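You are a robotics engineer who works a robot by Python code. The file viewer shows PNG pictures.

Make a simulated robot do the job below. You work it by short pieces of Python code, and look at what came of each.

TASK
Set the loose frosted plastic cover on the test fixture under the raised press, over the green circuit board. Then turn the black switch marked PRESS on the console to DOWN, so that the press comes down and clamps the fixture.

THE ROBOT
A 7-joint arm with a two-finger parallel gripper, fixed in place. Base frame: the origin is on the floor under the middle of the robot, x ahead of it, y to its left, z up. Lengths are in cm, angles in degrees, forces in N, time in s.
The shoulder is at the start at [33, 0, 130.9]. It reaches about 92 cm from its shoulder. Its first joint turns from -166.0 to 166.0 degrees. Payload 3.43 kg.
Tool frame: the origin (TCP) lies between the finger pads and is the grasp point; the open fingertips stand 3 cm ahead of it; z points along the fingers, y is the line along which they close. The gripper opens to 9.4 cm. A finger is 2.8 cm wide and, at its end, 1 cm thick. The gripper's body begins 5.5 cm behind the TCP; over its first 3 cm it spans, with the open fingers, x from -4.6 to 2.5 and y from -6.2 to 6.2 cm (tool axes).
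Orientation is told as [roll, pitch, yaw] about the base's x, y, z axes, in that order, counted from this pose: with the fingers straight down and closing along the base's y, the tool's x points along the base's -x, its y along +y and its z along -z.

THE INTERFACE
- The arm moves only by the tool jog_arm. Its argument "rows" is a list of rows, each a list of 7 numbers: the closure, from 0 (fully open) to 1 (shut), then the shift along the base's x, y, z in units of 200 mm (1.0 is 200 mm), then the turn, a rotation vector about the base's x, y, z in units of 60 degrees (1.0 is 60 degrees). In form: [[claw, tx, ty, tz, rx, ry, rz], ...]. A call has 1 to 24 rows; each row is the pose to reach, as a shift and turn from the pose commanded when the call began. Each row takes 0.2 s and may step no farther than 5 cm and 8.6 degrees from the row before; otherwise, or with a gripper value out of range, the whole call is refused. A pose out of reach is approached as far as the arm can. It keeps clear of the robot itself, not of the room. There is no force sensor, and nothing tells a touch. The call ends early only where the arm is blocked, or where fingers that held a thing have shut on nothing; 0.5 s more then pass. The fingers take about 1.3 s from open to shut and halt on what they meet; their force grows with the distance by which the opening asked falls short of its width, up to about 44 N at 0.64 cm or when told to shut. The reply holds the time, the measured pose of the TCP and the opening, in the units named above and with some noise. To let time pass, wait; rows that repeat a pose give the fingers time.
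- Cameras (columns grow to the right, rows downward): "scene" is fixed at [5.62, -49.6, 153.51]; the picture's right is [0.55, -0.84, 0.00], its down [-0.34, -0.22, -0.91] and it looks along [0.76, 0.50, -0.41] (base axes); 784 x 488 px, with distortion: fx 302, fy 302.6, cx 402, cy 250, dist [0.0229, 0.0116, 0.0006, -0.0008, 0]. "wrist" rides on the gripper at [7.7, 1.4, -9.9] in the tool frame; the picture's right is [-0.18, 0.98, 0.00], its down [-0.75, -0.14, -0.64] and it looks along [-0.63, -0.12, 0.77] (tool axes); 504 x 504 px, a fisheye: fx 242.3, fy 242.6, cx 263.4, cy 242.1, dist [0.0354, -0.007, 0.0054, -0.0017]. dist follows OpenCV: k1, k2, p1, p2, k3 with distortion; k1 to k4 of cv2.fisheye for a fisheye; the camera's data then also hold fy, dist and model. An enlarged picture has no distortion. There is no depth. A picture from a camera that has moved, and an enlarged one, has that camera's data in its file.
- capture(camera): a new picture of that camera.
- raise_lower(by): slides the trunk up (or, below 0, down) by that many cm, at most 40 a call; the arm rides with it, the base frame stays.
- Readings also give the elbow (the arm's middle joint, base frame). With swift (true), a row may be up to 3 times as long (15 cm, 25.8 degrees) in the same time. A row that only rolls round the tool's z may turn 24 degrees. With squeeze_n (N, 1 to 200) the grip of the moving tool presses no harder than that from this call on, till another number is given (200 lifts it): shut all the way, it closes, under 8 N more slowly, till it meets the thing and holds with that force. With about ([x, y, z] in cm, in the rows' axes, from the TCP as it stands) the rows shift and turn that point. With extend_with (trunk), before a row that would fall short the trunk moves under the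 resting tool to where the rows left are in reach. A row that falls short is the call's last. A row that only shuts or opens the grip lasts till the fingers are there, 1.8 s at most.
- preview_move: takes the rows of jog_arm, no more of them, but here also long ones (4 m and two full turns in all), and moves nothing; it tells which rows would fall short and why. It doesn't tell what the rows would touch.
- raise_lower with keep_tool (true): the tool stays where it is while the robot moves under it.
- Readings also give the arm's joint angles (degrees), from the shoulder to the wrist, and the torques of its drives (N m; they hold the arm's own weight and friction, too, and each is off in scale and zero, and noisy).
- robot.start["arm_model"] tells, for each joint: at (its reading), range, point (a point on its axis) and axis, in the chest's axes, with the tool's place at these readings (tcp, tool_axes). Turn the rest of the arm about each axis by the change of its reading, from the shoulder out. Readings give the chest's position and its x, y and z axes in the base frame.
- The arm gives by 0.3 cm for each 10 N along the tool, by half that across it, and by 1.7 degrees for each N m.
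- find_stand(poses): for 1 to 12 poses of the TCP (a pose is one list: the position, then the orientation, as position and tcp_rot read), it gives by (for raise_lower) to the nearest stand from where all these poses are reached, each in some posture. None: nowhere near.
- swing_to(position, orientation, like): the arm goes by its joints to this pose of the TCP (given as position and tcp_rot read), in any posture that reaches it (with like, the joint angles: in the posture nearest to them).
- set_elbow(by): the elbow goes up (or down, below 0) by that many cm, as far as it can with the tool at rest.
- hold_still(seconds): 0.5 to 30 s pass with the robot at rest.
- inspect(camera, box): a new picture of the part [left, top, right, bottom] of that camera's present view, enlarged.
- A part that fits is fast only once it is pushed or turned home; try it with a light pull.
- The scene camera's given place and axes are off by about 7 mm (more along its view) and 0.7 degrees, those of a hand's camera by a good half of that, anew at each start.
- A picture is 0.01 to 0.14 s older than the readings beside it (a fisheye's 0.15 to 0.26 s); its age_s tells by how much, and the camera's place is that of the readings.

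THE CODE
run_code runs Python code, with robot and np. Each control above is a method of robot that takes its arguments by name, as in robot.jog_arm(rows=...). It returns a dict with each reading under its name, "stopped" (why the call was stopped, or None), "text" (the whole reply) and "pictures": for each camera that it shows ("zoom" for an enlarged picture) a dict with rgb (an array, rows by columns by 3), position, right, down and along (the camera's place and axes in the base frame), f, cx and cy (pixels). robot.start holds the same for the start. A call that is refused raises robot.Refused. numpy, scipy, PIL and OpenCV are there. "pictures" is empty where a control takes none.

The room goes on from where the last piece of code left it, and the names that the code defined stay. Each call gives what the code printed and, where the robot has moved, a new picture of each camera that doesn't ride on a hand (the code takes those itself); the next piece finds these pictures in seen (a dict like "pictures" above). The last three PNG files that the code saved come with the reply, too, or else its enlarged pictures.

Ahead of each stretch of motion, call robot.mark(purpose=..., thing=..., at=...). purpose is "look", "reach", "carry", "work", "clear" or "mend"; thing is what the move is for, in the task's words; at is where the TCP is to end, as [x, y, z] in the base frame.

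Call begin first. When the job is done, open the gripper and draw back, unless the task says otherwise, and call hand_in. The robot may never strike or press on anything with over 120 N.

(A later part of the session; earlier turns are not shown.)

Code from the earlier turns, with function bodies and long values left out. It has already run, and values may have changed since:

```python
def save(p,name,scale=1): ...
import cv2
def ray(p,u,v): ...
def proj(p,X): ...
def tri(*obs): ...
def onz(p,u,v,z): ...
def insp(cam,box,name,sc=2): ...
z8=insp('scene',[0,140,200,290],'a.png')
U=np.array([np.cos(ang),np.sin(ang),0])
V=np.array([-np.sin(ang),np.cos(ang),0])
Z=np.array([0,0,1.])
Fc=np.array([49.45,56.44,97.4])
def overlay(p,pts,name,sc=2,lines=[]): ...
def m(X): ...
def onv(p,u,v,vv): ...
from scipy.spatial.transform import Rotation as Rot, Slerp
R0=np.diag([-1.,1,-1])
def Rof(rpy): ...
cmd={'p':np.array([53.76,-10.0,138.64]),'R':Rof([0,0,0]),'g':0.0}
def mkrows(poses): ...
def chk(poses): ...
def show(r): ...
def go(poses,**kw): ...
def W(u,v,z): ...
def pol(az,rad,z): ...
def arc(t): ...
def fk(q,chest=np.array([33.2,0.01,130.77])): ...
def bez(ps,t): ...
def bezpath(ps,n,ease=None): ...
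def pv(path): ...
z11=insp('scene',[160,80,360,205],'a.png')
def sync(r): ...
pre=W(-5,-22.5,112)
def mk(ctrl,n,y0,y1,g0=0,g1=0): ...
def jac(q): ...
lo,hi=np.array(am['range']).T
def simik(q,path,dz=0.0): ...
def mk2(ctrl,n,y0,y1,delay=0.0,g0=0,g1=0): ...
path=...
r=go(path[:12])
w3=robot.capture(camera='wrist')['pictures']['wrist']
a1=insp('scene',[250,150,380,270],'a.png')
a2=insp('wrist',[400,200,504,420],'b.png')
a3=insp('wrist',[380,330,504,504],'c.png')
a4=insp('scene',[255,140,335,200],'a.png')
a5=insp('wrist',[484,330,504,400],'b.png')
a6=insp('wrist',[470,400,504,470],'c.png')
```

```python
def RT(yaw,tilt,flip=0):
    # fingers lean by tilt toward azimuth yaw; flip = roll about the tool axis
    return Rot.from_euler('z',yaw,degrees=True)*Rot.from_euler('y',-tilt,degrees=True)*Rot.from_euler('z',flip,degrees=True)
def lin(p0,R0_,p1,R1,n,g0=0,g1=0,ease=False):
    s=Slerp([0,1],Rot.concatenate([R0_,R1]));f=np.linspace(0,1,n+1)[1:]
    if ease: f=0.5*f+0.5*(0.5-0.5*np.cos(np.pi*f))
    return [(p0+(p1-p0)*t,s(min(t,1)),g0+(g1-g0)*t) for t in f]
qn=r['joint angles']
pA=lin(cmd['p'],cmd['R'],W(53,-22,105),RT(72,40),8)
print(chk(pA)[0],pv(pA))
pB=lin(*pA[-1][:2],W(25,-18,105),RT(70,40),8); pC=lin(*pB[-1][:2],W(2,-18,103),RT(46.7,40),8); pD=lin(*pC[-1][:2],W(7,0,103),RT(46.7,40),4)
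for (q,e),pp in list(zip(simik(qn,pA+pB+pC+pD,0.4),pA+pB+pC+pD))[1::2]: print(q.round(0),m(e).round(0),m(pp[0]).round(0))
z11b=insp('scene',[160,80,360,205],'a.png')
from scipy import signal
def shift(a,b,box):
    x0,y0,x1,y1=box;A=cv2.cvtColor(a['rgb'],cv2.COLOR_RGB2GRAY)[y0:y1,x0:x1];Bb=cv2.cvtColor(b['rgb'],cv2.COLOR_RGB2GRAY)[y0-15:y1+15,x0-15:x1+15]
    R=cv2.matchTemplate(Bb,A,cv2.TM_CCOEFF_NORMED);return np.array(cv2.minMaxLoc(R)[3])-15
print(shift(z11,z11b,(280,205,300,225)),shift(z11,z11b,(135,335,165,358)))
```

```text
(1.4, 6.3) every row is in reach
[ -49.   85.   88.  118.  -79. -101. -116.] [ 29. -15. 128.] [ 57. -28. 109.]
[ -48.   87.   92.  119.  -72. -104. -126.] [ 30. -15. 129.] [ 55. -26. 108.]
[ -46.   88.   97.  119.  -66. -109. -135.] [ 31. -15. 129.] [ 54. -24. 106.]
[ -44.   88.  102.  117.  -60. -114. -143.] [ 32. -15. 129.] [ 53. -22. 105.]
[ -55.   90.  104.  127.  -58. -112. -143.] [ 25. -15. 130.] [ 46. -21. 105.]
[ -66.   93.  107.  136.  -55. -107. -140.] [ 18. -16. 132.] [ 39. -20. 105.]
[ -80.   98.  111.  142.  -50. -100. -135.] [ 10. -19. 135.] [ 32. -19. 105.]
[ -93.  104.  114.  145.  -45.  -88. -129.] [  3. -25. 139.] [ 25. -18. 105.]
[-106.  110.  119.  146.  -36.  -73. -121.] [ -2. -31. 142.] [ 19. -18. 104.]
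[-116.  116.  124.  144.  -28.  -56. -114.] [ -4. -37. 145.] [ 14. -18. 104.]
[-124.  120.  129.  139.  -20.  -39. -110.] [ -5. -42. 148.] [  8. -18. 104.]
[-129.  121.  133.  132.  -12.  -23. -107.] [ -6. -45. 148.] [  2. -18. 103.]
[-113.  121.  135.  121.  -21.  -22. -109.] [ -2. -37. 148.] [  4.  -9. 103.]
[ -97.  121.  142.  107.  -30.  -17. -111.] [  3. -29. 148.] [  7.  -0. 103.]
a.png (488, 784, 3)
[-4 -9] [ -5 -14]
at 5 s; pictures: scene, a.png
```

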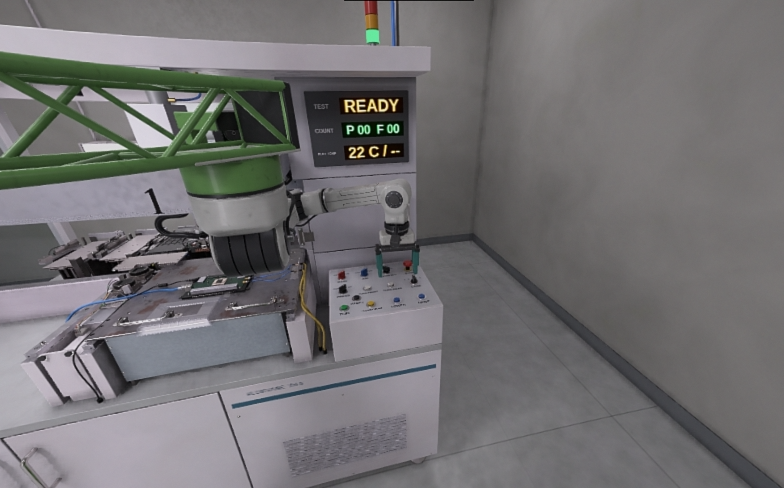

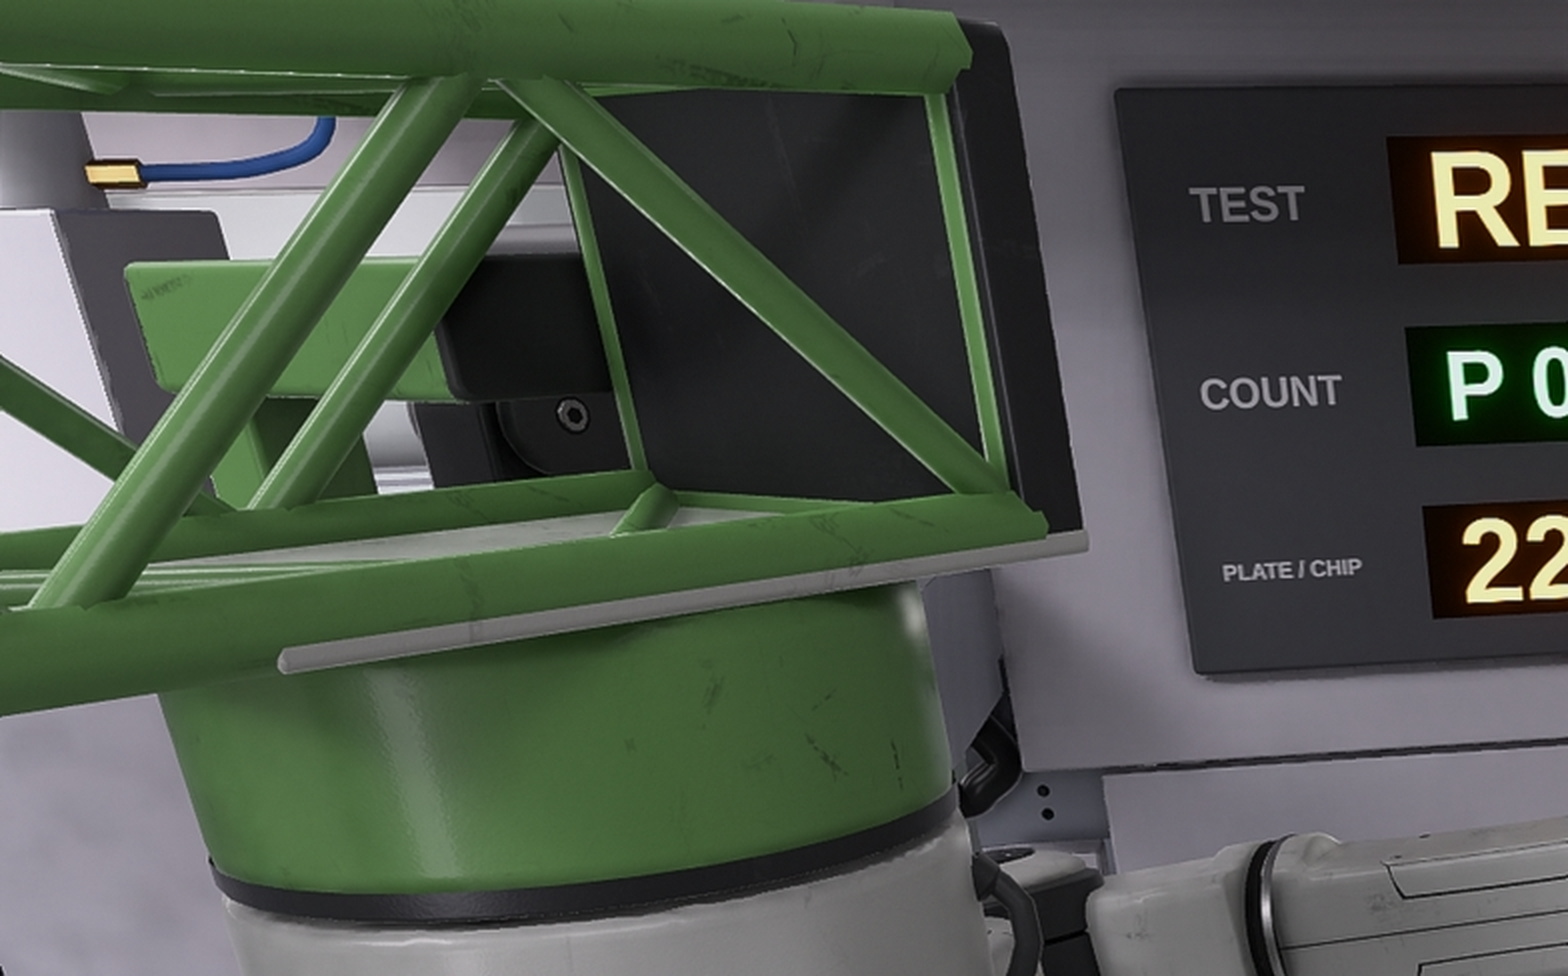

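```python
from scipy.optimize import least_squares
def swing(pts):
    S_,E,Wr=pts[1],pts[3],pts[5];n=(Wr-S_)/np.linalg.norm(Wr-S_);dn=-Z+n*(Z@n);dn/=np.linalg.norm(dn);lf=np.cross(Z,n);lf/=np.linalg.norm(lf)
    return np.degrees(np.arctan2((E-S_)@lf,(E-S_)@dn))
def ik(p,R,sw,dz,q0):
    Rt=R.as_matrix()@R0
    def f(q):
        pc,Rc,pts=fk(q);return np.r_[p-pc-[0,0,dz],0.3*Rot.from_matrix(Rt@Rc.T).as_rotvec(degrees=True),0.3*(swing(pts)-sw)]
    s=least_squares(f,q0);return s.x,s.cost
def fam(name,p,R,dz,j7=0):
    print(name)
    az=np.degrees(np.arctan2(p[1],p[0]-33))
    for sw in [-30,0,30,45,60]:
        q,c=ik(p,R,sw,dz,[-az-sw,45,sw*1.2,110,-sw,-90,j7]);pts=fk(q)[2]+[0,0,dz]
        print('  ',sw,q.round(0),'E',m(pts[3]).round(0),'W',m(pts[5]).round(0),'OK' if (q>lo).all() and (q<hi).all() and c<.01 else 'x')
fam('here raised',cmd['p'],cmd['R'],10.4,-60)
fam('here low',W(52,-28,105),RT(45,10),0.4,-60)
fam('here low raised',W(52,-28,105),RT(45,10),10.4,-60)
fam('mid',W(30,-20,106),RT(60,25),10.4,-30)
fam('pick under',W(2,-18,102),RT(46.7,30),10.4)
fam('place under',W(7,0,103),RT(46.7,30),10.4)
fam('pick top',W(2,-18,102),RT(46.7,40,180),10.4,-150)
fam('place top',W(7,0,103),RT(46.7,40,180),10.4,-150)
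fam('switch',W(42.6,-12,100),RT(2,0),10.4)
print(swing(fk(qn)[2]))
```

```text
here raised
   -30 [  62.   33.  -74.  134.   47. -134.    4.] E [ 48. -56. 111.] W [ 58. -30. 131.] x
   0 [  12.   18.  -15.  127.    9. -145.  -31.] E [ 39. -44. 107.] W [ 58. -30. 131.] x
   30 [ -41.   32.   52.  118.  -35. -134.  -74.] E [ 32. -31. 111.] W [ 58. -30. 131.] x
   45 [ -49.   44.   69.  116.  -51. -124.  -87.] E [ 29. -25. 116.] W [ 58. -30. 131.] x
   60 [ -51.   57.   80.  115.  -62. -111.  -96.] E [ 28. -21. 121.] W [ 58. -30. 131.] OK
here low
   -30 [  61.   33.  -75.  147.   53. -131.   13.] E [ 48. -55. 101.] W [ 52. -32. 125.] x
   0 [   8.   16.  -17.  142.   20. -148.  -19.] E [ 38. -43.  97.] W [ 52. -32. 125.] x
   30 [ -49.   32.   51.  132.  -29. -142.  -69.] E [ 29. -30. 101.] W [ 52. -32. 125.] x
   45 [ -56.   45.   67.  129.  -46. -132.  -87.] E [ 26. -25. 106.] W [ 52. -32. 125.] x
   60 [ -59.   58.   78.  127.  -58. -120.  -99.] E [ 24. -20. 112.] W [ 52. -32. 125.] x
here low raised
   -30 [  81.   28. -102.  138.   35. -117.   -0.] E [ 42. -59. 108.] W [ 52. -32. 125.] x
   0 [  25.    3.  -33.  134.   10. -128.  -30.] E [ 31. -49. 104.] W [ 52. -32. 125.] x
   30 [ -71.   25.   77.  128.  -21. -125.  -65.] E [ 23. -35. 108.] W [ 52. -32. 125.] x
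   45 [ -70.   39.   85.  125.  -34. -118.  -80.] E [ 21. -29. 112.] W [ 52. -32. 125.] x
   60 [ -67.   51.   92.  123.  -45. -109.  -93.] E [ 20. -24. 118.] W [ 52. -32. 125.] OK
mid
   -30 [  67.   29. -130.  148.   17. -102.   20.] E [ 43. -56. 108.] W [ 32. -28. 125.] x
   0 [ -43.   -9.   -6.  145.    4. -111.   -9.] E [ 26. -55. 104.] W [ 32. -28. 125.] OK
   30 [-137.   26.  103.  142.  -13. -112.  -40.] E [ 11. -49. 108.] W [ 32. -28. 125.] OK
   45 [-126.   38.  101.  140.  -22. -110.  -56.] E [  6. -44. 112.] W [ 32. -28. 125.] OK
   60 [-118.   51.  102.  139.  -29. -105.  -70.] E [  1. -40. 117.] W [ 32. -28. 125.] OK
pick under
   -30 [ -15.   26. -106.  122.   -4. -107.   76.] E [ 32. -37. 108.] W [  2. -28. 120.] OK
   0 [ -63.    2.  -40.  118.  -24. -101.   48.] E [ 23. -49. 104.] W [  2. -28. 120.] OK
   30 [-170.   24.   85.  115.  -40.  -88.   24.] E [ 12. -58. 108.] W [  2. -28. 120.] x
   45 [-167.   37.   91.  114.  -46.  -79.   14.] E [  6. -60. 111.] W [  2. -28. 120.] x
   60 [-163.   49.   98.  114.  -51.  -70.    4.] E [  0. -61. 116.] W [  2. -28. 120.] OK
place under
   -30 [-26.  32. -74. 103.   6. -94.  57.] E [ 31. -32. 110.] W [  7. -10. 121.] OK
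   0 [-69.  19. -14.  99. -13. -92.  33.] E [ 20. -38. 107.] W [  7. -10. 121.] OK
   30 [-115.   31.   51.   95.  -31.  -83.   10.] E [  8. -42. 110.] W [  7. -10. 121.] OK
   45 [-122.   41.   68.   93.  -40.  -77.    0.] E [  3. -43. 114.] W [  7. -10. 121.] OK
   60 [-124.   52.   81.   92.  -47.  -69.   -9.] E [ -1. -42. 119.] W [  7. -10. 121.] OK
pick top
   -30 [ -10.   26. -115.  121.  -17. -102. -102.] E [ 33. -38. 107.] W [  2. -31. 118.] OK
   0 [-120.   -3.   13.  117.  -33.  -92. -128.] E [ 25. -51. 104.] W [  2. -31. 118.] OK
   30 [-183.   24.   96.  115.  -45.  -76. -151.] E [ 14. -60. 107.] W [  2. -31. 118.] x
   45 [-177.   36.   99.  115.  -49.  -67. -161.] E [  8. -63. 111.] W [  2. -31. 118.] x
   60 [-171.   48.  103.  114.  -52.  -57. -171.] E [  2. -64. 116.] W [  2. -31. 118.] x
place top
   -30 [ -20.   29.  -81.  104.   -5.  -86. -121.] E [ 32. -34. 109.] W [  7. -13. 119.] OK
   0 [ -69.   14.  -14.  101.  -20.  -82. -145.] E [ 21. -41. 106.] W [  7. -13. 119.] OK
   30 [-124.   28.   59.   98.  -33.  -72. -168.] E [  9. -45. 109.] W [  7. -13. 119.] OK
   45 [-130.   38.   74.   97.  -39.  -65. -179.] E [  4. -46. 113.] W [  7. -13. 119.] x
   60 [-130.   50.   85.   96.  -44.  -58. -189.] E [ -1. -45. 117.] W [  7. -13. 119.] x
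switch
   -30 [  29.   29.  -80.  114.   32. -116.   63.] E [ 44. -44. 109.] W [ 43. -12. 120.] x
   0 [ -21.   14.  -15.  109.    4. -122.   36.] E [ 31. -40. 106.] W [ 43. -12. 120.] x
   30 [ -77.   28.   58.  102.  -26. -116.    8.] E [ 20. -34. 109.] W [ 43. -12. 120.] x
   45 [ -82.   39.   74.  100.  -40. -108.   -4.] E [ 16. -30. 113.] W [ 43. -12. 120.] OK
   60 [-83.  51.  86.  98. -51. -99. -13.] E [ 13. -27. 118.] W [ 43. -12. 120.] OK
80.9701483635559
at 5 s; pictures: none, as the robot has not moved
```

```python
boxes={'console':([37,-28,80],[73,5.5,96.9]),'knobs':([40,-14,80],[70,5.5,100.5]),'tower':([28,5,80],[74,60,170]),'hood':([-60,-25,128],[25,30,145]),'plate':([-40,-22.5,80],[31,30,100]),'table':([-90,-34,0],[75,60,82]),'press':([-12,-12,108],[15,12,130])}
def mm(X): d=np.array(X)-Fc; return np.array([d@U,d@V,X[2]])
def spheres(q,dz):
    p,R,pts=fk(q);p=p+[0,0,dz];pts=pts+[0,0,dz];s=[]
    for t in np.linspace(0,1,7): s.append(('up',pts[1]*(1-t)+pts[3]*t,6))
    s.append(('el',pts[3],7))
    for t in np.linspace(0,1,7): s.append(('fore',pts[3]*(1-t)+pts[5]*t,5))
    for n,x,rr in [('hand',[0,0,-14],4),('hand',[-1,4,-8],4),('hand',[-1,-4,-8],4),('cam',[8.5,1.4,-11],2.7),('fing',[0,5,1.8],1.6),('fing',[0,-5,1.8],1.6)]: s.append((n,p+R@x,rr))
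    return s
def clear(q,dz):
    best=(99,)
    for n,c,rr in spheres(q,dz):
        c=mm(c)
        for b,(l,h) in boxes.items():
            d=np.linalg.norm(np.maximum(0,np.maximum(l-c,c-h)))-rr
            if d<best[0]: best=(round(d,1),n,b)
    return best
def jl(qa,qb,dz,n=8):
    pa,pb=fk(qa)[0],fk(qb)[0]
    for t in np.linspace(0,1,n+1):
        q=np.array(qa)*(1-t)+np.array(qb)*t;p,R,pts=fk(q);s=np.clip((p-pa)@(pb-pa)/((pb-pa)@(pb-pa)),0,1)
        print('  ',q.round(0),'T',mm(p+[0,0,dz]).round(0),'E',mm(pts[3]+[0,0,dz]).round(0),'dev',round(np.linalg.norm(p-pa-s*(pb-pa))),clear(q,dz))
for T,Rr,sw in [(W(62,-27,104),RT(5,35),0),(W(62,-27,104),RT(10,30),-15)]:
    q1,c=ik(T,Rr,sw,0.4,[0,20,0,120,0,-90,-30]);print(q1.round(0),c);jl(qn,q1,0.4)
    q2,c=ik(W(26,-22,108),RT(55,25),-50,10.4,[20,40,-90,130,20,-90,30]);print(q2.round(0),c);jl(q1,q2,10.4)
```

```text
[  20.   10.  -21.  138.    6. -112.    1.] 9.983911034360278e-28
   [ -49.   82.   84.  115.  -86.  -99. -107.] T [ 58. -30. 111.] E [ 29. -15. 127.] dev 0 (np.float64(-2.5), 'el', 'hood')
   [ -40.   73.   71.  118.  -74. -101.  -93.] T [ 65. -34. 114.] E [ 35. -17. 122.] dev 9 (np.float64(2.5), 'up', 'hood')
   [ -31.   64.   58.  121.  -63. -102.  -80.] T [ 70. -38. 118.] E [ 39. -20. 117.] dev 16 (np.float64(7.1), 'up', 'hood')
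   [ -23.   55.   45.  124.  -52. -104.  -67.] T [ 73. -39. 122.] E [ 42. -24. 112.] dev 21 (np.float64(8.3), 'el', 'console')
   [ -14.   46.   32.  127.  -40. -106.  -53.] T [ 75. -38. 123.] E [ 44. -29. 108.] dev 22 (np.float64(3.9), 'el', 'console')
   [  -6.   37.   18.  129.  -29. -107.  -40.] T [ 75. -36. 122.] E [ 44. -34. 104.] dev 21 (np.float64(2.1), 'el', 'console')
   [   3.   28.    5.  132.  -17. -109.  -26.] T [ 73. -33. 117.] E [ 43. -39. 100.] dev 17 (np.float64(4.6), 'el', 'console')
   [  12.   19.   -8.  135.   -6. -110.  -13.] T [ 69. -30. 111.] E [ 40. -44.  97.] dev 10 (np.float64(8.7), 'el', 'console')
   [  20.   10.  -21.  138.    6. -112.    1.] T [ 62. -27. 104.] E [ 35. -47.  95.] dev 0 (np.float64(4.0), 'fing', 'console')
[  44.   46. -131.  154.   15. -100.   53.] 1.126892775149835e-27
   [  20.   10.  -21.  138.    6. -112.    1.] T [ 62. -27. 114.] E [ 35. -47. 105.] dev 0 (np.float64(13.4), 'fing', 'knobs')
   [  23.   14.  -35.  140.    7. -110.    7.] T [ 59. -21. 118.] E [ 38. -46. 106.] dev 7 (np.float64(13.2), 'el', 'console')
   [  26.   19.  -49.  142.    8. -109.   14.] T [ 54. -16. 121.] E [ 40. -45. 107.] dev 13 (np.float64(13.0), 'el', 'console')
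   [  29.   23.  -62.  144.    9. -107.   20.] T [ 49. -13. 122.] E [ 42. -45. 108.] dev 16 (np.float64(13.0), 'fing', 'tower')
   [  32.   28.  -76.  146.   10. -106.   27.] T [ 43. -11. 122.] E [ 44. -45. 109.] dev 17 (np.float64(8.8), 'hand', 'hood')
   [  35.   33.  -90.  148.   12. -104.   33.] T [ 38. -11. 120.] E [ 46. -46. 110.] dev 16 (np.float64(3.9), 'hand', 'hood')
   [  38.   37. -104.  150.   13. -103.   40.] T [ 33. -13. 117.] E [ 48. -47. 111.] dev 13 (np.float64(1.8), 'hand', 'hood')
   [  41.   42. -117.  152.   14. -101.   46.] T [ 29. -17. 113.] E [ 50. -48. 112.] dev 7 (np.float64(-0.0), 'fore', 'hood')
   [  44.   46. -131.  154.   15. -100.   53.] T [ 26. -22. 108.] E [ 52. -50. 114.] dev 0 (np.float64(1.2), 'fore', 'hood')
[  60.   20.  -65.  138.   20. -114.   12.] 2.5399170110733048e-17
   [ -49.   82.   84.  115.  -86.  -99. -107.] T [ 58. -30. 111.] E [ 29. -15. 127.] dev 0 (np.float64(-2.5), 'el', 'hood')
   [ -35.   75.   65.  118.  -73. -101.  -92.] T [ 68. -36. 118.] E [ 37. -17. 123.] dev 14 (np.float64(4.1), 'up', 'hood')
   [ -21.   67.   47.  121.  -59. -103.  -77.] T [ 74. -41. 126.] E [ 44. -22. 119.] dev 24 (np.float64(9.9), 'up', 'hood')
   [  -8.   59.   28.  124.  -46. -105.  -62.] T [ 76. -43. 133.] E [ 49. -27. 115.] dev 31 (np.float64(11.0), 'el', 'console')
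   [   6.   51.   10.  127.  -33. -106.  -47.] T [ 77. -41. 135.] E [ 52. -34. 111.] dev 33 (np.float64(8.0), 'el', 'console')
   [  19.   43.   -9.  130.  -19. -108.  -33.] T [ 77. -37. 132.] E [ 52. -40. 107.] dev 29 (np.float64(8.8), 'el', 'console')
   [  33.   35.  -28.  132.   -6. -110.  -18.] T [ 76. -33. 123.] E [ 50. -46. 103.] dev 22 (np.float64(12.2), 'el', 'console')
   [  47.   28.  -46.  135.    7. -112.   -3.] T [ 71. -30. 113.] E [ 46. -51. 100.] dev 12 (np.float64(11.8), 'fing', 'console')
   [  60.   20.  -65.  138.   20. -114.   12.] T [ 62. -27. 104.] E [ 41. -53.  97.] dev 0 (np.float64(3.9), 'fing', 'console')
[  44.   46. -131.  154.   15. -100.   53.] 1.126892775149835e-27
   [  60.   20.  -65.  138.   20. -114.   12.] T [ 62. -27. 114.] E [ 41. -53. 107.] dev 0 (np.float64(13.5), 'fing', 'knobs')
   [  58.   23.  -73.  140.   20. -112.   17.] T [ 58. -23. 115.] E [ 43. -53. 107.] dev 4 (np.float64(12.3), 'fing', 'knobs')
   [  56.   26.  -82.  142.   19. -110.   22.] T [ 54. -19. 115.] E [ 44. -52. 108.] dev 7 (np.float64(11.7), 'fing', 'knobs')
   [  54.   30.  -90.  144.   18. -109.   27.] T [ 49. -17. 115.] E [ 46. -52. 109.] dev 9 (np.float64(11.3), 'fing', 'knobs')
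   [  52.   33.  -98.  146.   18. -107.   32.] T [ 44. -16. 114.] E [ 47. -52. 110.] dev 9 (np.float64(10.2), 'fore', 'hood')
   [  50.   36. -106.  148.   17. -105.   37.] T [ 39. -16. 113.] E [ 48. -51. 111.] dev 9 (np.float64(6.4), 'fore', 'hood')
   [  48.   40. -115.  150.   16. -103.   43.] T [ 34. -17. 112.] E [ 50. -51. 112.] dev 7 (np.float64(3.0), 'fore', 'hood')
   [  46.   43. -123.  152.   16. -101.   48.] T [ 30. -19. 110.] E [ 51. -50. 113.] dev 4 (np.float64(0.9), 'fore', 'hood')
   [  44.   46. -131.  154.   15. -100.   53.] T [ 26. -22. 108.] E [ 52. -50. 114.] dev 0 (np.float64(1.2), 'fore', 'hood')
at 5 s; pictures: none, as the robot has not moved
```

```python
def bzR(p0,Ra,ctrl,Rb,n,g0=0,g1=0):
    X,f=bezpath([p0]+ctrl,n);s=Slerp([0,1],Rot.concatenate([Ra,Rb]));return [(x,s(min(t,1)),g0+(g1-g0)*t) for x,t in zip(X,f)]
def simshow(q,path,dz,step=2):
    o=simik(q,path,dz)
    for (q,e),pp in list(zip(o,path))[step-1::step]: print('    ',q.round(0),'T',mm(pp[0]).round(0),'E',mm(e).round(0),'W',mm(fk(q)[2][5]+[0,0,dz]).round(0),'sw',round(swing(fk(q)[2])),clear(q,dz))
    return o[-1][0]
for T,Rr,sw in [(W(66,-23,105),RT(0,40),5),(W(68,-28,104),RT(-8,40),0)]:
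    q1,c=ik(T,Rr,sw,0.4,[0,20,0,120,0,-90,-30]);print(q1.round(0),c);jl(qn,q1,0.4)
    pa=bzR(T+[0,0,10],Rr,[W(50,-14,108),W(28,-16,106)],RT(50,35),10)
    q2=simshow(q1,pa,10.4)
    pb=bzR(*pa[-1][:2],[W(2,-18,103)],RT(46.7,35),6)+bzR(W(2,-18,103),RT(46.7,35),[W(7,0,103)],RT(46.7,35),4)
    simshow(q2,pb,10.4)
```

```text
[  -3.   15.    2.  129.   -1. -104.    0.] 6.375619687292636e-22
   [ -49.   82.   84.  115.  -86.  -99. -107.] T [ 58. -30. 111.] E [ 29. -15. 127.] dev 0 (np.float64(-2.5), 'el', 'hood')
   [ -43.   74.   74.  117.  -75. -100.  -93.] T [ 64. -33. 113.] E [ 33. -17. 122.] dev 7 (np.float64(1.4), 'up', 'hood')
   [ -37.   65.   64.  119.  -65. -100.  -80.] T [ 69. -34. 115.] E [ 36. -19. 117.] dev 12 (np.float64(5.1), 'up', 'hood')
   [ -32.   57.   53.  120.  -54. -101.  -67.] T [ 72. -35. 118.] E [ 38. -22. 113.] dev 16 (np.float64(7.7), 'el', 'knobs')
   [ -26.   49.   43.  122.  -44. -102.  -53.] T [ 74. -34. 119.] E [ 40. -25. 109.] dev 18 (np.float64(4.8), 'el', 'console')
   [ -20.   40.   33.  124.  -33. -102.  -40.] T [ 75. -32. 119.] E [ 40. -30. 105.] dev 17 (np.float64(1.1), 'el', 'console')
   [ -15.   32.   23.  126.  -22. -103.  -26.] T [ 74. -29. 116.] E [ 40. -34. 101.] dev 14 (np.float64(0.5), 'el', 'console')
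   [  -9.   23.   12.  128.  -12. -103.  -13.] T [ 71. -26. 111.] E [ 38. -39.  99.] dev 8 (np.float64(3.7), 'el', 'console')
   [  -3.   15.    2.  129.   -1. -104.    0.] T [ 66. -23. 105.] E [ 36. -43.  96.] dev 0 (np.float64(3.9), 'fing', 'knobs')
     [  -8.    8.   -2.  133.   -0. -102.    0.] T [ 59. -20. 112.] E [ 32. -45. 105.] W [ 51. -30. 128.] sw 3 (np.float64(9.0), 'fing', 'knobs')
     [ -13.    2.   -7.  136.   -0. -100.   -0.] T [ 52. -17. 110.] E [ 29. -48. 104.] W [ 46. -29. 126.] sw 2 (np.float64(6.5), 'fing', 'knobs')
     [-19.  -4. -12. 139.  -2. -98.  -0.] T [ 44. -16. 108.] E [ 27. -51. 104.] W [ 40. -28. 125.] sw 1 (np.float64(4.7), 'fing', 'knobs')
     [-24.  -8. -18. 140.  -4. -97.  -0.] T [ 36. -16. 107.] E [ 25. -53. 104.] W [ 35. -28. 124.] sw 2 (np.float64(3.5), 'fing', 'knobs')
     [-30. -11. -24. 141.  -6. -96.   0.] T [ 28. -16. 106.] E [ 24. -55. 104.] W [ 29. -28. 123.] sw 4 (np.float64(1.9), 'fore', 'hood')
     [-37. -12. -35. 137. -19. -93.  14.] T [ 19. -17. 105.] E [ 24. -57. 104.] W [ 20. -28. 122.] sw 7 (np.float64(1.9), 'fing', 'plate')
     [-43.  -8. -46. 129. -27. -94.  30.] T [ 11. -17. 104.] E [ 24. -55. 104.] W [ 11. -29. 121.] sw 7 (np.float64(0.9), 'fing', 'plate')
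     [-49.   1. -55. 119. -29. -98.  48.] T [  2. -18. 103.] E [ 24. -50. 104.] W [  2. -30. 120.] sw 1 (np.float64(-0.1), 'fing', 'plate')
     [-45.  10. -51. 112. -19. -94.  45.] T [  4.  -9. 103.] E [ 24. -44. 105.] W [  5. -21. 120.] sw -6 (np.float64(-3.2), 'hand', 'press')
     [-43.  20. -47. 101. -10. -89.  43.] T [  7.  -0. 103.] E [ 25. -37. 107.] W [  7. -12. 120.] sw -12 (np.float64(-5.0), 'fore', 'press')
[  21.   12.  -19.  131.   -1. -102.    6.] 5.495053243458477e-26
   [ -49.   82.   84.  115.  -86.  -99. -107.] T [ 58. -30. 111.] E [ 29. -15. 127.] dev 0 (np.float64(-2.5), 'el', 'hood')
   [ -40.   74.   71.  117.  -75. -100.  -93.] T [ 66. -35. 114.] E [ 35. -17. 122.] dev 9 (np.float64(2.5), 'up', 'hood')
   [ -31.   65.   58.  119.  -65. -100.  -79.] T [ 71. -38. 118.] E [ 39. -20. 117.] dev 16 (np.float64(7.1), 'up', 'hood')
   [ -23.   56.   46.  121.  -54. -100.  -64.] T [ 75. -40. 122.] E [ 42. -24. 113.] dev 21 (np.float64(8.6), 'el', 'knobs')
   [ -14.   47.   33.  123.  -43. -101.  -50.] T [ 77. -39. 123.] E [ 44. -29. 108.] dev 23 (np.float64(4.3), 'el', 'console')
   [  -5.   38.   20.  125.  -33. -101.  -36.] T [ 77. -37. 122.] E [ 45. -34. 104.] dev 22 (np.float64(2.4), 'el', 'console')
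   [   4.   29.    7.  127.  -22. -102.  -22.] T [ 77. -34. 118.] E [ 44. -39. 101.] dev 18 (np.float64(4.5), 'el', 'console')
   [  12.   20.   -6.  129.  -11. -102.   -8.] T [ 74. -31. 112.] E [ 41. -43.  98.] dev 10 (np.float64(8.4), 'el', 'console')
   [  21.   12.  -19.  131.   -1. -102.    6.] T [ 68. -28. 104.] E [ 37. -47.  96.] dev 0 (np.float64(4.1), 'fing', 'console')
     [  16.    6.  -24.  135.   -1. -101.    4.] T [ 61. -23. 112.] E [ 33. -48. 105.] W [ 52. -33. 128.] sw 0 (np.float64(9.5), 'fing', 'knobs')
     [  11.    1.  -29.  137.   -2. -100.    1.] T [ 53. -20. 110.] E [ 29. -49. 104.] W [ 47. -30. 126.] sw 1 (np.float64(6.6), 'fing', 'knobs')
     [  6.  -5. -34. 139.  -3. -98.  -1.] T [ 45. -17. 108.] E [ 26. -50. 104.] W [ 41. -29. 125.] sw 3 (np.float64(4.7), 'fing', 'knobs')
     [  0.  -9. -40. 140.  -6. -97.  -4.] T [ 37. -16. 107.] E [ 23. -53. 104.] W [ 35. -28. 124.] sw 6 (np.float64(3.7), 'fing', 'knobs')
     [ -6. -13. -45. 141.  -8. -96.  -6.] T [ 28. -16. 106.] E [ 21. -55. 104.] W [ 29. -28. 123.] sw 10 (np.float64(1.9), 'fore', 'hood')
     [-12. -16. -56. 136. -21. -91.   6.] T [ 19. -17. 105.] E [ 20. -57. 105.] W [ 20. -28. 122.] sw 16 (np.float64(1.9), 'fing', 'plate')
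     [-15. -14. -69. 128. -31. -90.  23.] T [ 11. -17. 104.] E [ 20. -57. 105.] W [ 11. -29. 121.] sw 16 (np.float64(0.9), 'fing', 'plate')
     [-16.   3. -90. 119. -27. -99.  51.] T [  2. -18. 103.] E [ 25. -49. 104.] W [  2. -30. 120.] sw -2 (np.float64(-0.1), 'fing', 'plate')
     [-22.  18. -82. 113. -12. -97.  56.] T [  4.  -9. 103.] E [ 29. -40. 106.] W [  5. -21. 120.] sw -18 (np.float64(-3.2), 'hand', 'press')
     [-25.  29. -75. 103.  -1. -90.  56.] T [  7.  -0. 103.] E [ 31. -33. 109.] W [  7. -12. 120.] sw -27 (np.float64(-5.0), 'fore', 'press')
at 5 s; pictures: none, as the robot has not moved
```

```python
TA,RA=W(65,-27,106),RT(0,35,41)
pA=lin(cmd['p'],cmd['R'],TA,RA,6); print(chk(pA)[0],pv(pA))
qa=simshow(qn,pA,0.4,1)
pB=lin(TA,RA,TA-[0,0,10],RA,4)
qb=simik(qa,pB,0.4)[-1][0]; print(qb.round(0),mm(fk(qb)[2][3]+[0,0,10.4]),clear(qb,10.4))
fam('c',TA,RA,10.4,-40)
for sw in [0,-10]:
    q1,c=ik(W(56,-19,106),RT(20,38,15),sw,10.4,[0,20,0,120,0,-90,-30]);print(q1.round(0),c);jl(qb,q1,10.4)
```

```text
(1.53, 5.9) every row is in reach
     [ -49.   82.   85.  117.  -80.  -97. -108.] T [ 59. -30. 110.] E [ 29. -15. 127.] W [ 58. -31. 130.] sw 82 (np.float64(-2.7), 'el', 'hood')
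     [ -49.   82.   85.  119.  -75.  -94. -109.] T [ 60. -29. 109.] E [ 29. -15. 126.] W [ 57. -32. 129.] sw 83 (np.float64(-2.7), 'el', 'hood')
     [ -49.   82.   86.  121.  -68.  -92. -111.] T [ 61. -29. 108.] E [ 29. -15. 126.] W [ 57. -33. 128.] sw 84 (np.float64(-2.5), 'el', 'hood')
     [ -49.   81.   88.  122.  -61.  -89. -113.] T [ 63. -28. 108.] E [ 29. -15. 126.] W [ 57. -34. 126.] sw 85 (np.float64(-2.2), 'el', 'hood')
     [ -49.   80.   90.  124.  -54.  -88. -115.] T [ 64. -28. 107.] E [ 29. -16. 125.] W [ 57. -34. 125.] sw 86 (np.float64(-1.8), 'el', 'hood')
     [ -48.   80.   92.  125.  -47.  -86. -117.] T [ 65. -27. 106.] E [ 30. -16. 124.] W [ 56. -35. 123.] sw 87 (np.float64(-1.2), 'up', 'hood')
[ -49.   72.  103.  120.  -34.  -79. -118.] [ 28.99434925 -17.1308247  128.81928536] (np.float64(-3.0), 'el', 'hood')
c
   -30 [  89.   27. -102.  129.   13.  -88.  -14.] E [ 41. -61. 108.] W [ 56. -35. 123.] OK
   0 [ 33.   4. -32. 127.   2. -95. -41.] E [ 32. -49. 104.] W [ 56. -35. 123.] OK
   30 [-61.  25.  78. 124. -11. -95. -68.] E [ 26. -35. 108.] W [ 56. -35. 123.] OK
   45 [-60.  38.  85. 123. -18. -93. -82.] E [ 25. -29. 112.] W [ 56. -35. 123.] OK
   60 [-57.  50.  91. 122. -25. -89. -96.] E [ 26. -24. 117.] W [ 56. -35. 123.] OK
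[-82.  -1.  70. 131.   6. -93. -20.] 4.2953675987887524e-19
   [ -49.   72.  103.  120.  -34.  -79. -118.] T [ 65. -27. 106.] E [ 29. -17. 129.] dev 0 (np.float64(-3.0), 'el', 'hood')
   [ -53.   63.   99.  121.  -29.  -81. -106.] T [ 66. -28. 106.] E [ 27. -19. 124.] dev 1 (np.float64(-3.7), 'up', 'hood')
   [-57.  54.  95. 123. -24. -82. -94.] T [ 66. -27. 106.] E [ 25. -22. 119.] dev 1 (np.float64(-0.1), 'up', 'hood')
   [-61.  44.  91. 124. -19. -84. -81.] T [ 66. -26. 107.] E [ 24. -26. 115.] dev 1 (np.float64(4.5), 'up', 'hood')
   [-66.  35.  87. 125. -14. -86. -69.] T [ 65. -25. 108.] E [ 23. -31. 111.] dev 2 (np.float64(5.9), 'fing', 'console')
   [-70.  26.  82. 127.  -9. -87. -57.] T [ 64. -23. 108.] E [ 24. -35. 108.] dev 3 (np.float64(6.2), 'fing', 'knobs')
   [-74.  17.  78. 128.  -4. -89. -45.] T [ 62. -21. 108.] E [ 25. -40. 106.] dev 3 (np.float64(4.9), 'fing', 'knobs')
   [-78.   8.  74. 129.   1. -91. -33.] T [ 59. -20. 107.] E [ 27. -45. 105.] dev 2 (np.float64(3.8), 'fing', 'knobs')
   [-82.  -1.  70. 131.   6. -93. -20.] T [ 56. -19. 106.] E [ 29. -50. 104.] dev 0 (np.float64(2.7), 'fing', 'knobs')
[-91. -10.  74. 131.   9. -90. -11.] 4.083524514392455e-17
   [ -49.   72.  103.  120.  -34.  -79. -118.] T [ 65. -27. 106.] E [ 29. -17. 129.] dev 0 (np.float64(-3.0), 'el', 'hood')
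   [ -54.   62.   99.  121.  -28.  -80. -105.] T [ 65. -28. 105.] E [ 26. -20. 123.] dev 1 (np.float64(-3.7), 'up', 'hood')
   [-60.  51.  96. 123. -23. -82. -91.] T [ 65. -28. 105.] E [ 24. -23. 118.] dev 1 (np.float64(1.1), 'up', 'hood')
   [-65.  41.  92. 124. -18. -83. -78.] T [ 65. -27. 106.] E [ 23. -28. 113.] dev 0 (np.float64(4.0), 'fing', 'console')
   [-70.  31.  89. 126. -12. -85. -65.] T [ 65. -25. 106.] E [ 23. -33. 109.] dev 1 (np.float64(4.6), 'fing', 'console')
   [-75.  21.  85. 127.  -7. -86. -51.] T [ 63. -23. 107.] E [ 24. -39. 107.] dev 2 (np.float64(5.3), 'fing', 'console')
   [-81.  11.  81. 129.  -2. -87. -38.] T [ 61. -22. 107.] E [ 26. -44. 105.] dev 2 (np.float64(4.5), 'fing', 'knobs')
   [-86.   0.  78. 130.   4. -89. -25.] T [ 59. -20. 107.] E [ 29. -49. 104.] dev 1 (np.float64(3.5), 'fing', 'knobs')
   [-91. -10.  74. 131.   9. -90. -11.] T [ 56. -19. 106.] E [ 33. -53. 104.] dev 0 (np.float64(2.7), 'fing', 'knobs')
at 5 s; pictures: scene
```

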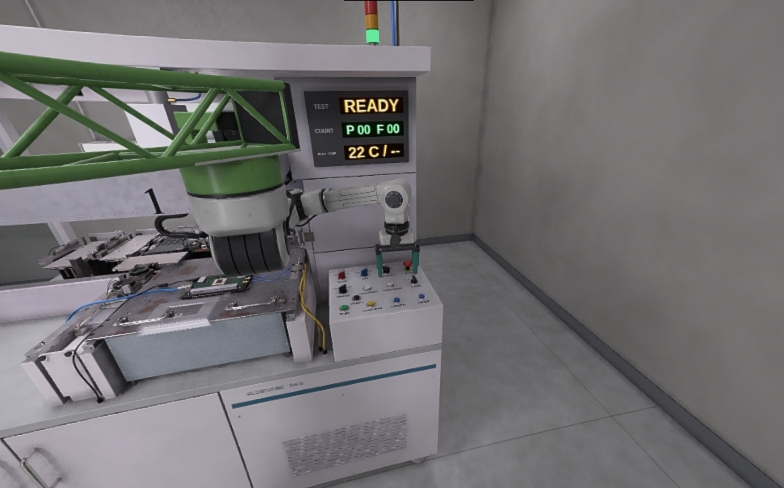

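```python
TA,RA=W(70,-32,106),RT(-5,35,46)
pA=bzR(cmd['p'],cmd['R'],[W(65,-35,108),TA],RA,6); print(chk(pA)[0],pv(pA))
qa=simshow(qn,pA,0.4,1)
robot.mark(purpose='mend',thing='arm posture, away from the raised press',at=[float(a) for a in TA])
r=go(pA); print(mm(r['elbow']))
if r['stopped'] is None and mm(r['elbow'])[0]>32:
    r=robot.raise_lower(by=9.5,keep_tool=True); show(r); print(mm(r['elbow']))
    a1=insp('scene',[120,130,340,290],'a.png')
```

```text
(2.31, 5.9) every row is in reach
     [ -47.   82.   84.  118.  -81.  -97. -111.] T [ 60. -31. 110.] E [ 30. -15. 126.] W [ 58. -33. 131.] sw 82 (np.float64(-1.4), 'el', 'hood')
     [ -45.   82.   85.  120.  -75.  -94. -115.] T [ 62. -32. 109.] E [ 32. -16. 126.] W [ 59. -35. 129.] sw 83 (np.float64(-0.0), 'up', 'hood')
     [ -42.   81.   86.  121.  -68.  -92. -118.] T [ 64. -33. 109.] E [ 33. -16. 126.] W [ 59. -37. 128.] sw 84 (np.float64(0.9), 'up', 'hood')
     [ -40.   81.   88.  122.  -61.  -91. -121.] T [ 66. -33. 108.] E [ 35. -16. 126.] W [ 60. -38. 127.] sw 85 (np.float64(1.9), 'up', 'hood')
     [ -38.   80.   89.  121.  -54.  -89. -123.] T [ 68. -33. 107.] E [ 36. -17. 125.] W [ 60. -39. 125.] sw 86 (np.float64(2.6), 'up', 'hood')
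     [ -37.   80.   91.  121.  -47.  -87. -124.] T [ 70. -32. 106.] E [ 36. -17. 125.] W [ 61. -39. 123.] sw 87 (np.float64(3.1), 'up', 'hood')
{'stopped': None, 'time_s': 6.8, 'position': [78.35, -15.17, 106.08], 'tcp_rot': [-26.6, -23.5, 46.4], 'width': 9.39, 'joint angles': [-37.0, 79.9, 91.1, 120.6, -46.6, -86.8, -123.9], 'joint torques': [0.47, 19.64, -10.65, -0.13, -0.36, 0.07, 0.16], 'elbow': [64.22, 18.82, 124.97], 'chest position': [33.02, -0.1, 131.39]}
[ 36.54969007 -17.24927407 124.97      ]
{'stopped': None, 'time_s': 8.8, 'position': [78.35, -14.92, 105.95], 'tcp_rot': [-26.6, -23.4, 46.6], 'width': 9.39, 'joint angles': [-37.7, 72.6, 101.2, 116.2, -35.3, -80.1, -125.1], 'joint torques': [0.94, 19.43, -10.48, 1.39, -0.53, -0.08, 0.19], 'elbow': [62.9, 18.66, 129.0], 'chest position': [33.01, 0.03, 140.64]}
[ 35.69876096 -18.27099794 129.        ]
a.png (488, 784, 3)
at 9 s; pictures: scene, a.png
```

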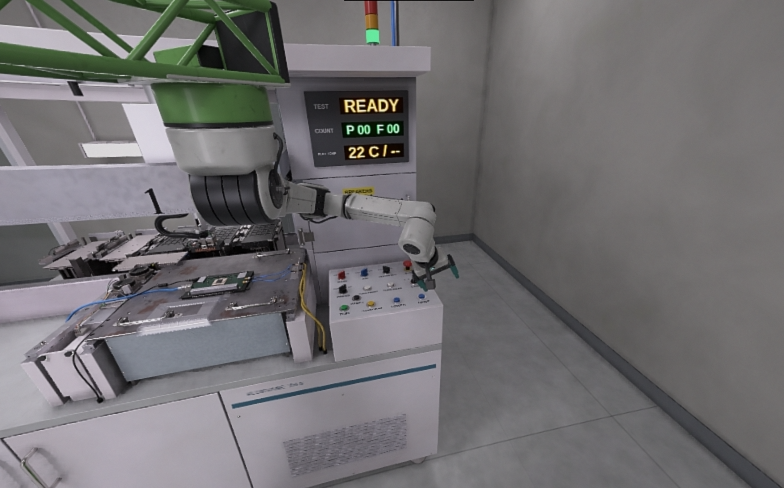

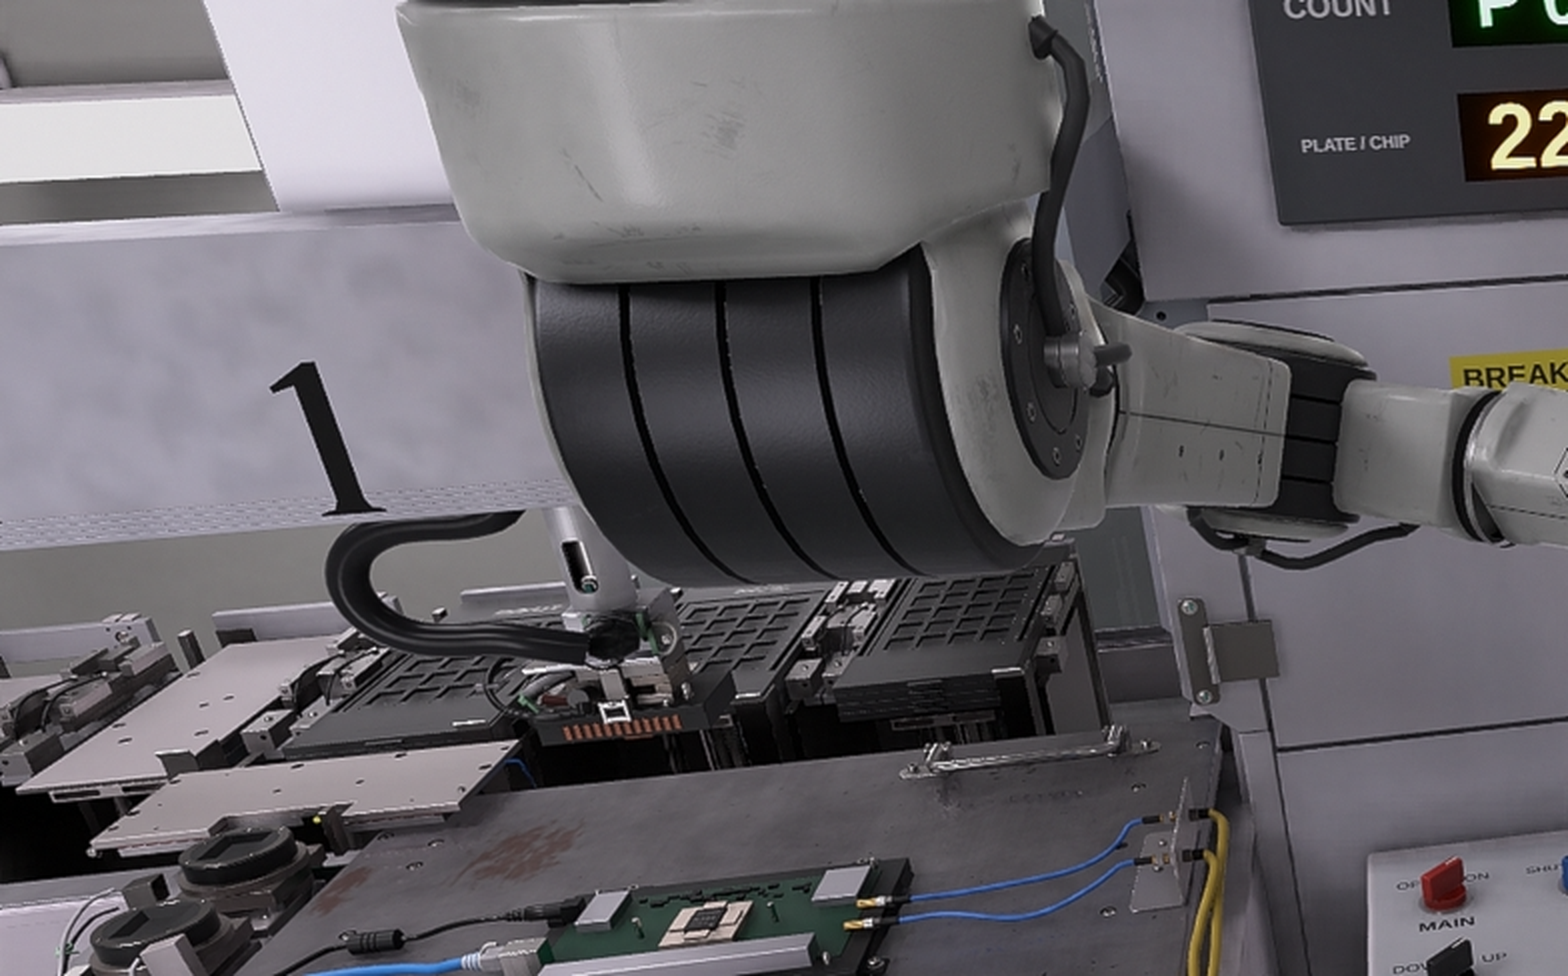

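```python
qn=r['joint angles']; dz=r['chest position'][2]-130.77; sync(r)
b1=insp('scene',[150,205,270,300],'a.png')
overlay(b1,[(Fc+Z*(h-97.4),h) for h in range(100,130,2)],'a.png')
b2=insp('scene',[176,264,262,304],'b.png')
b3=insp('scene',[170,220,240,262],'c.png')
```

```text
a.png (488, 784, 3)
b.png (488, 784, 3)
c.png (488, 784, 3)
at 9 s; pictures: a.png, b.png, c.png
```

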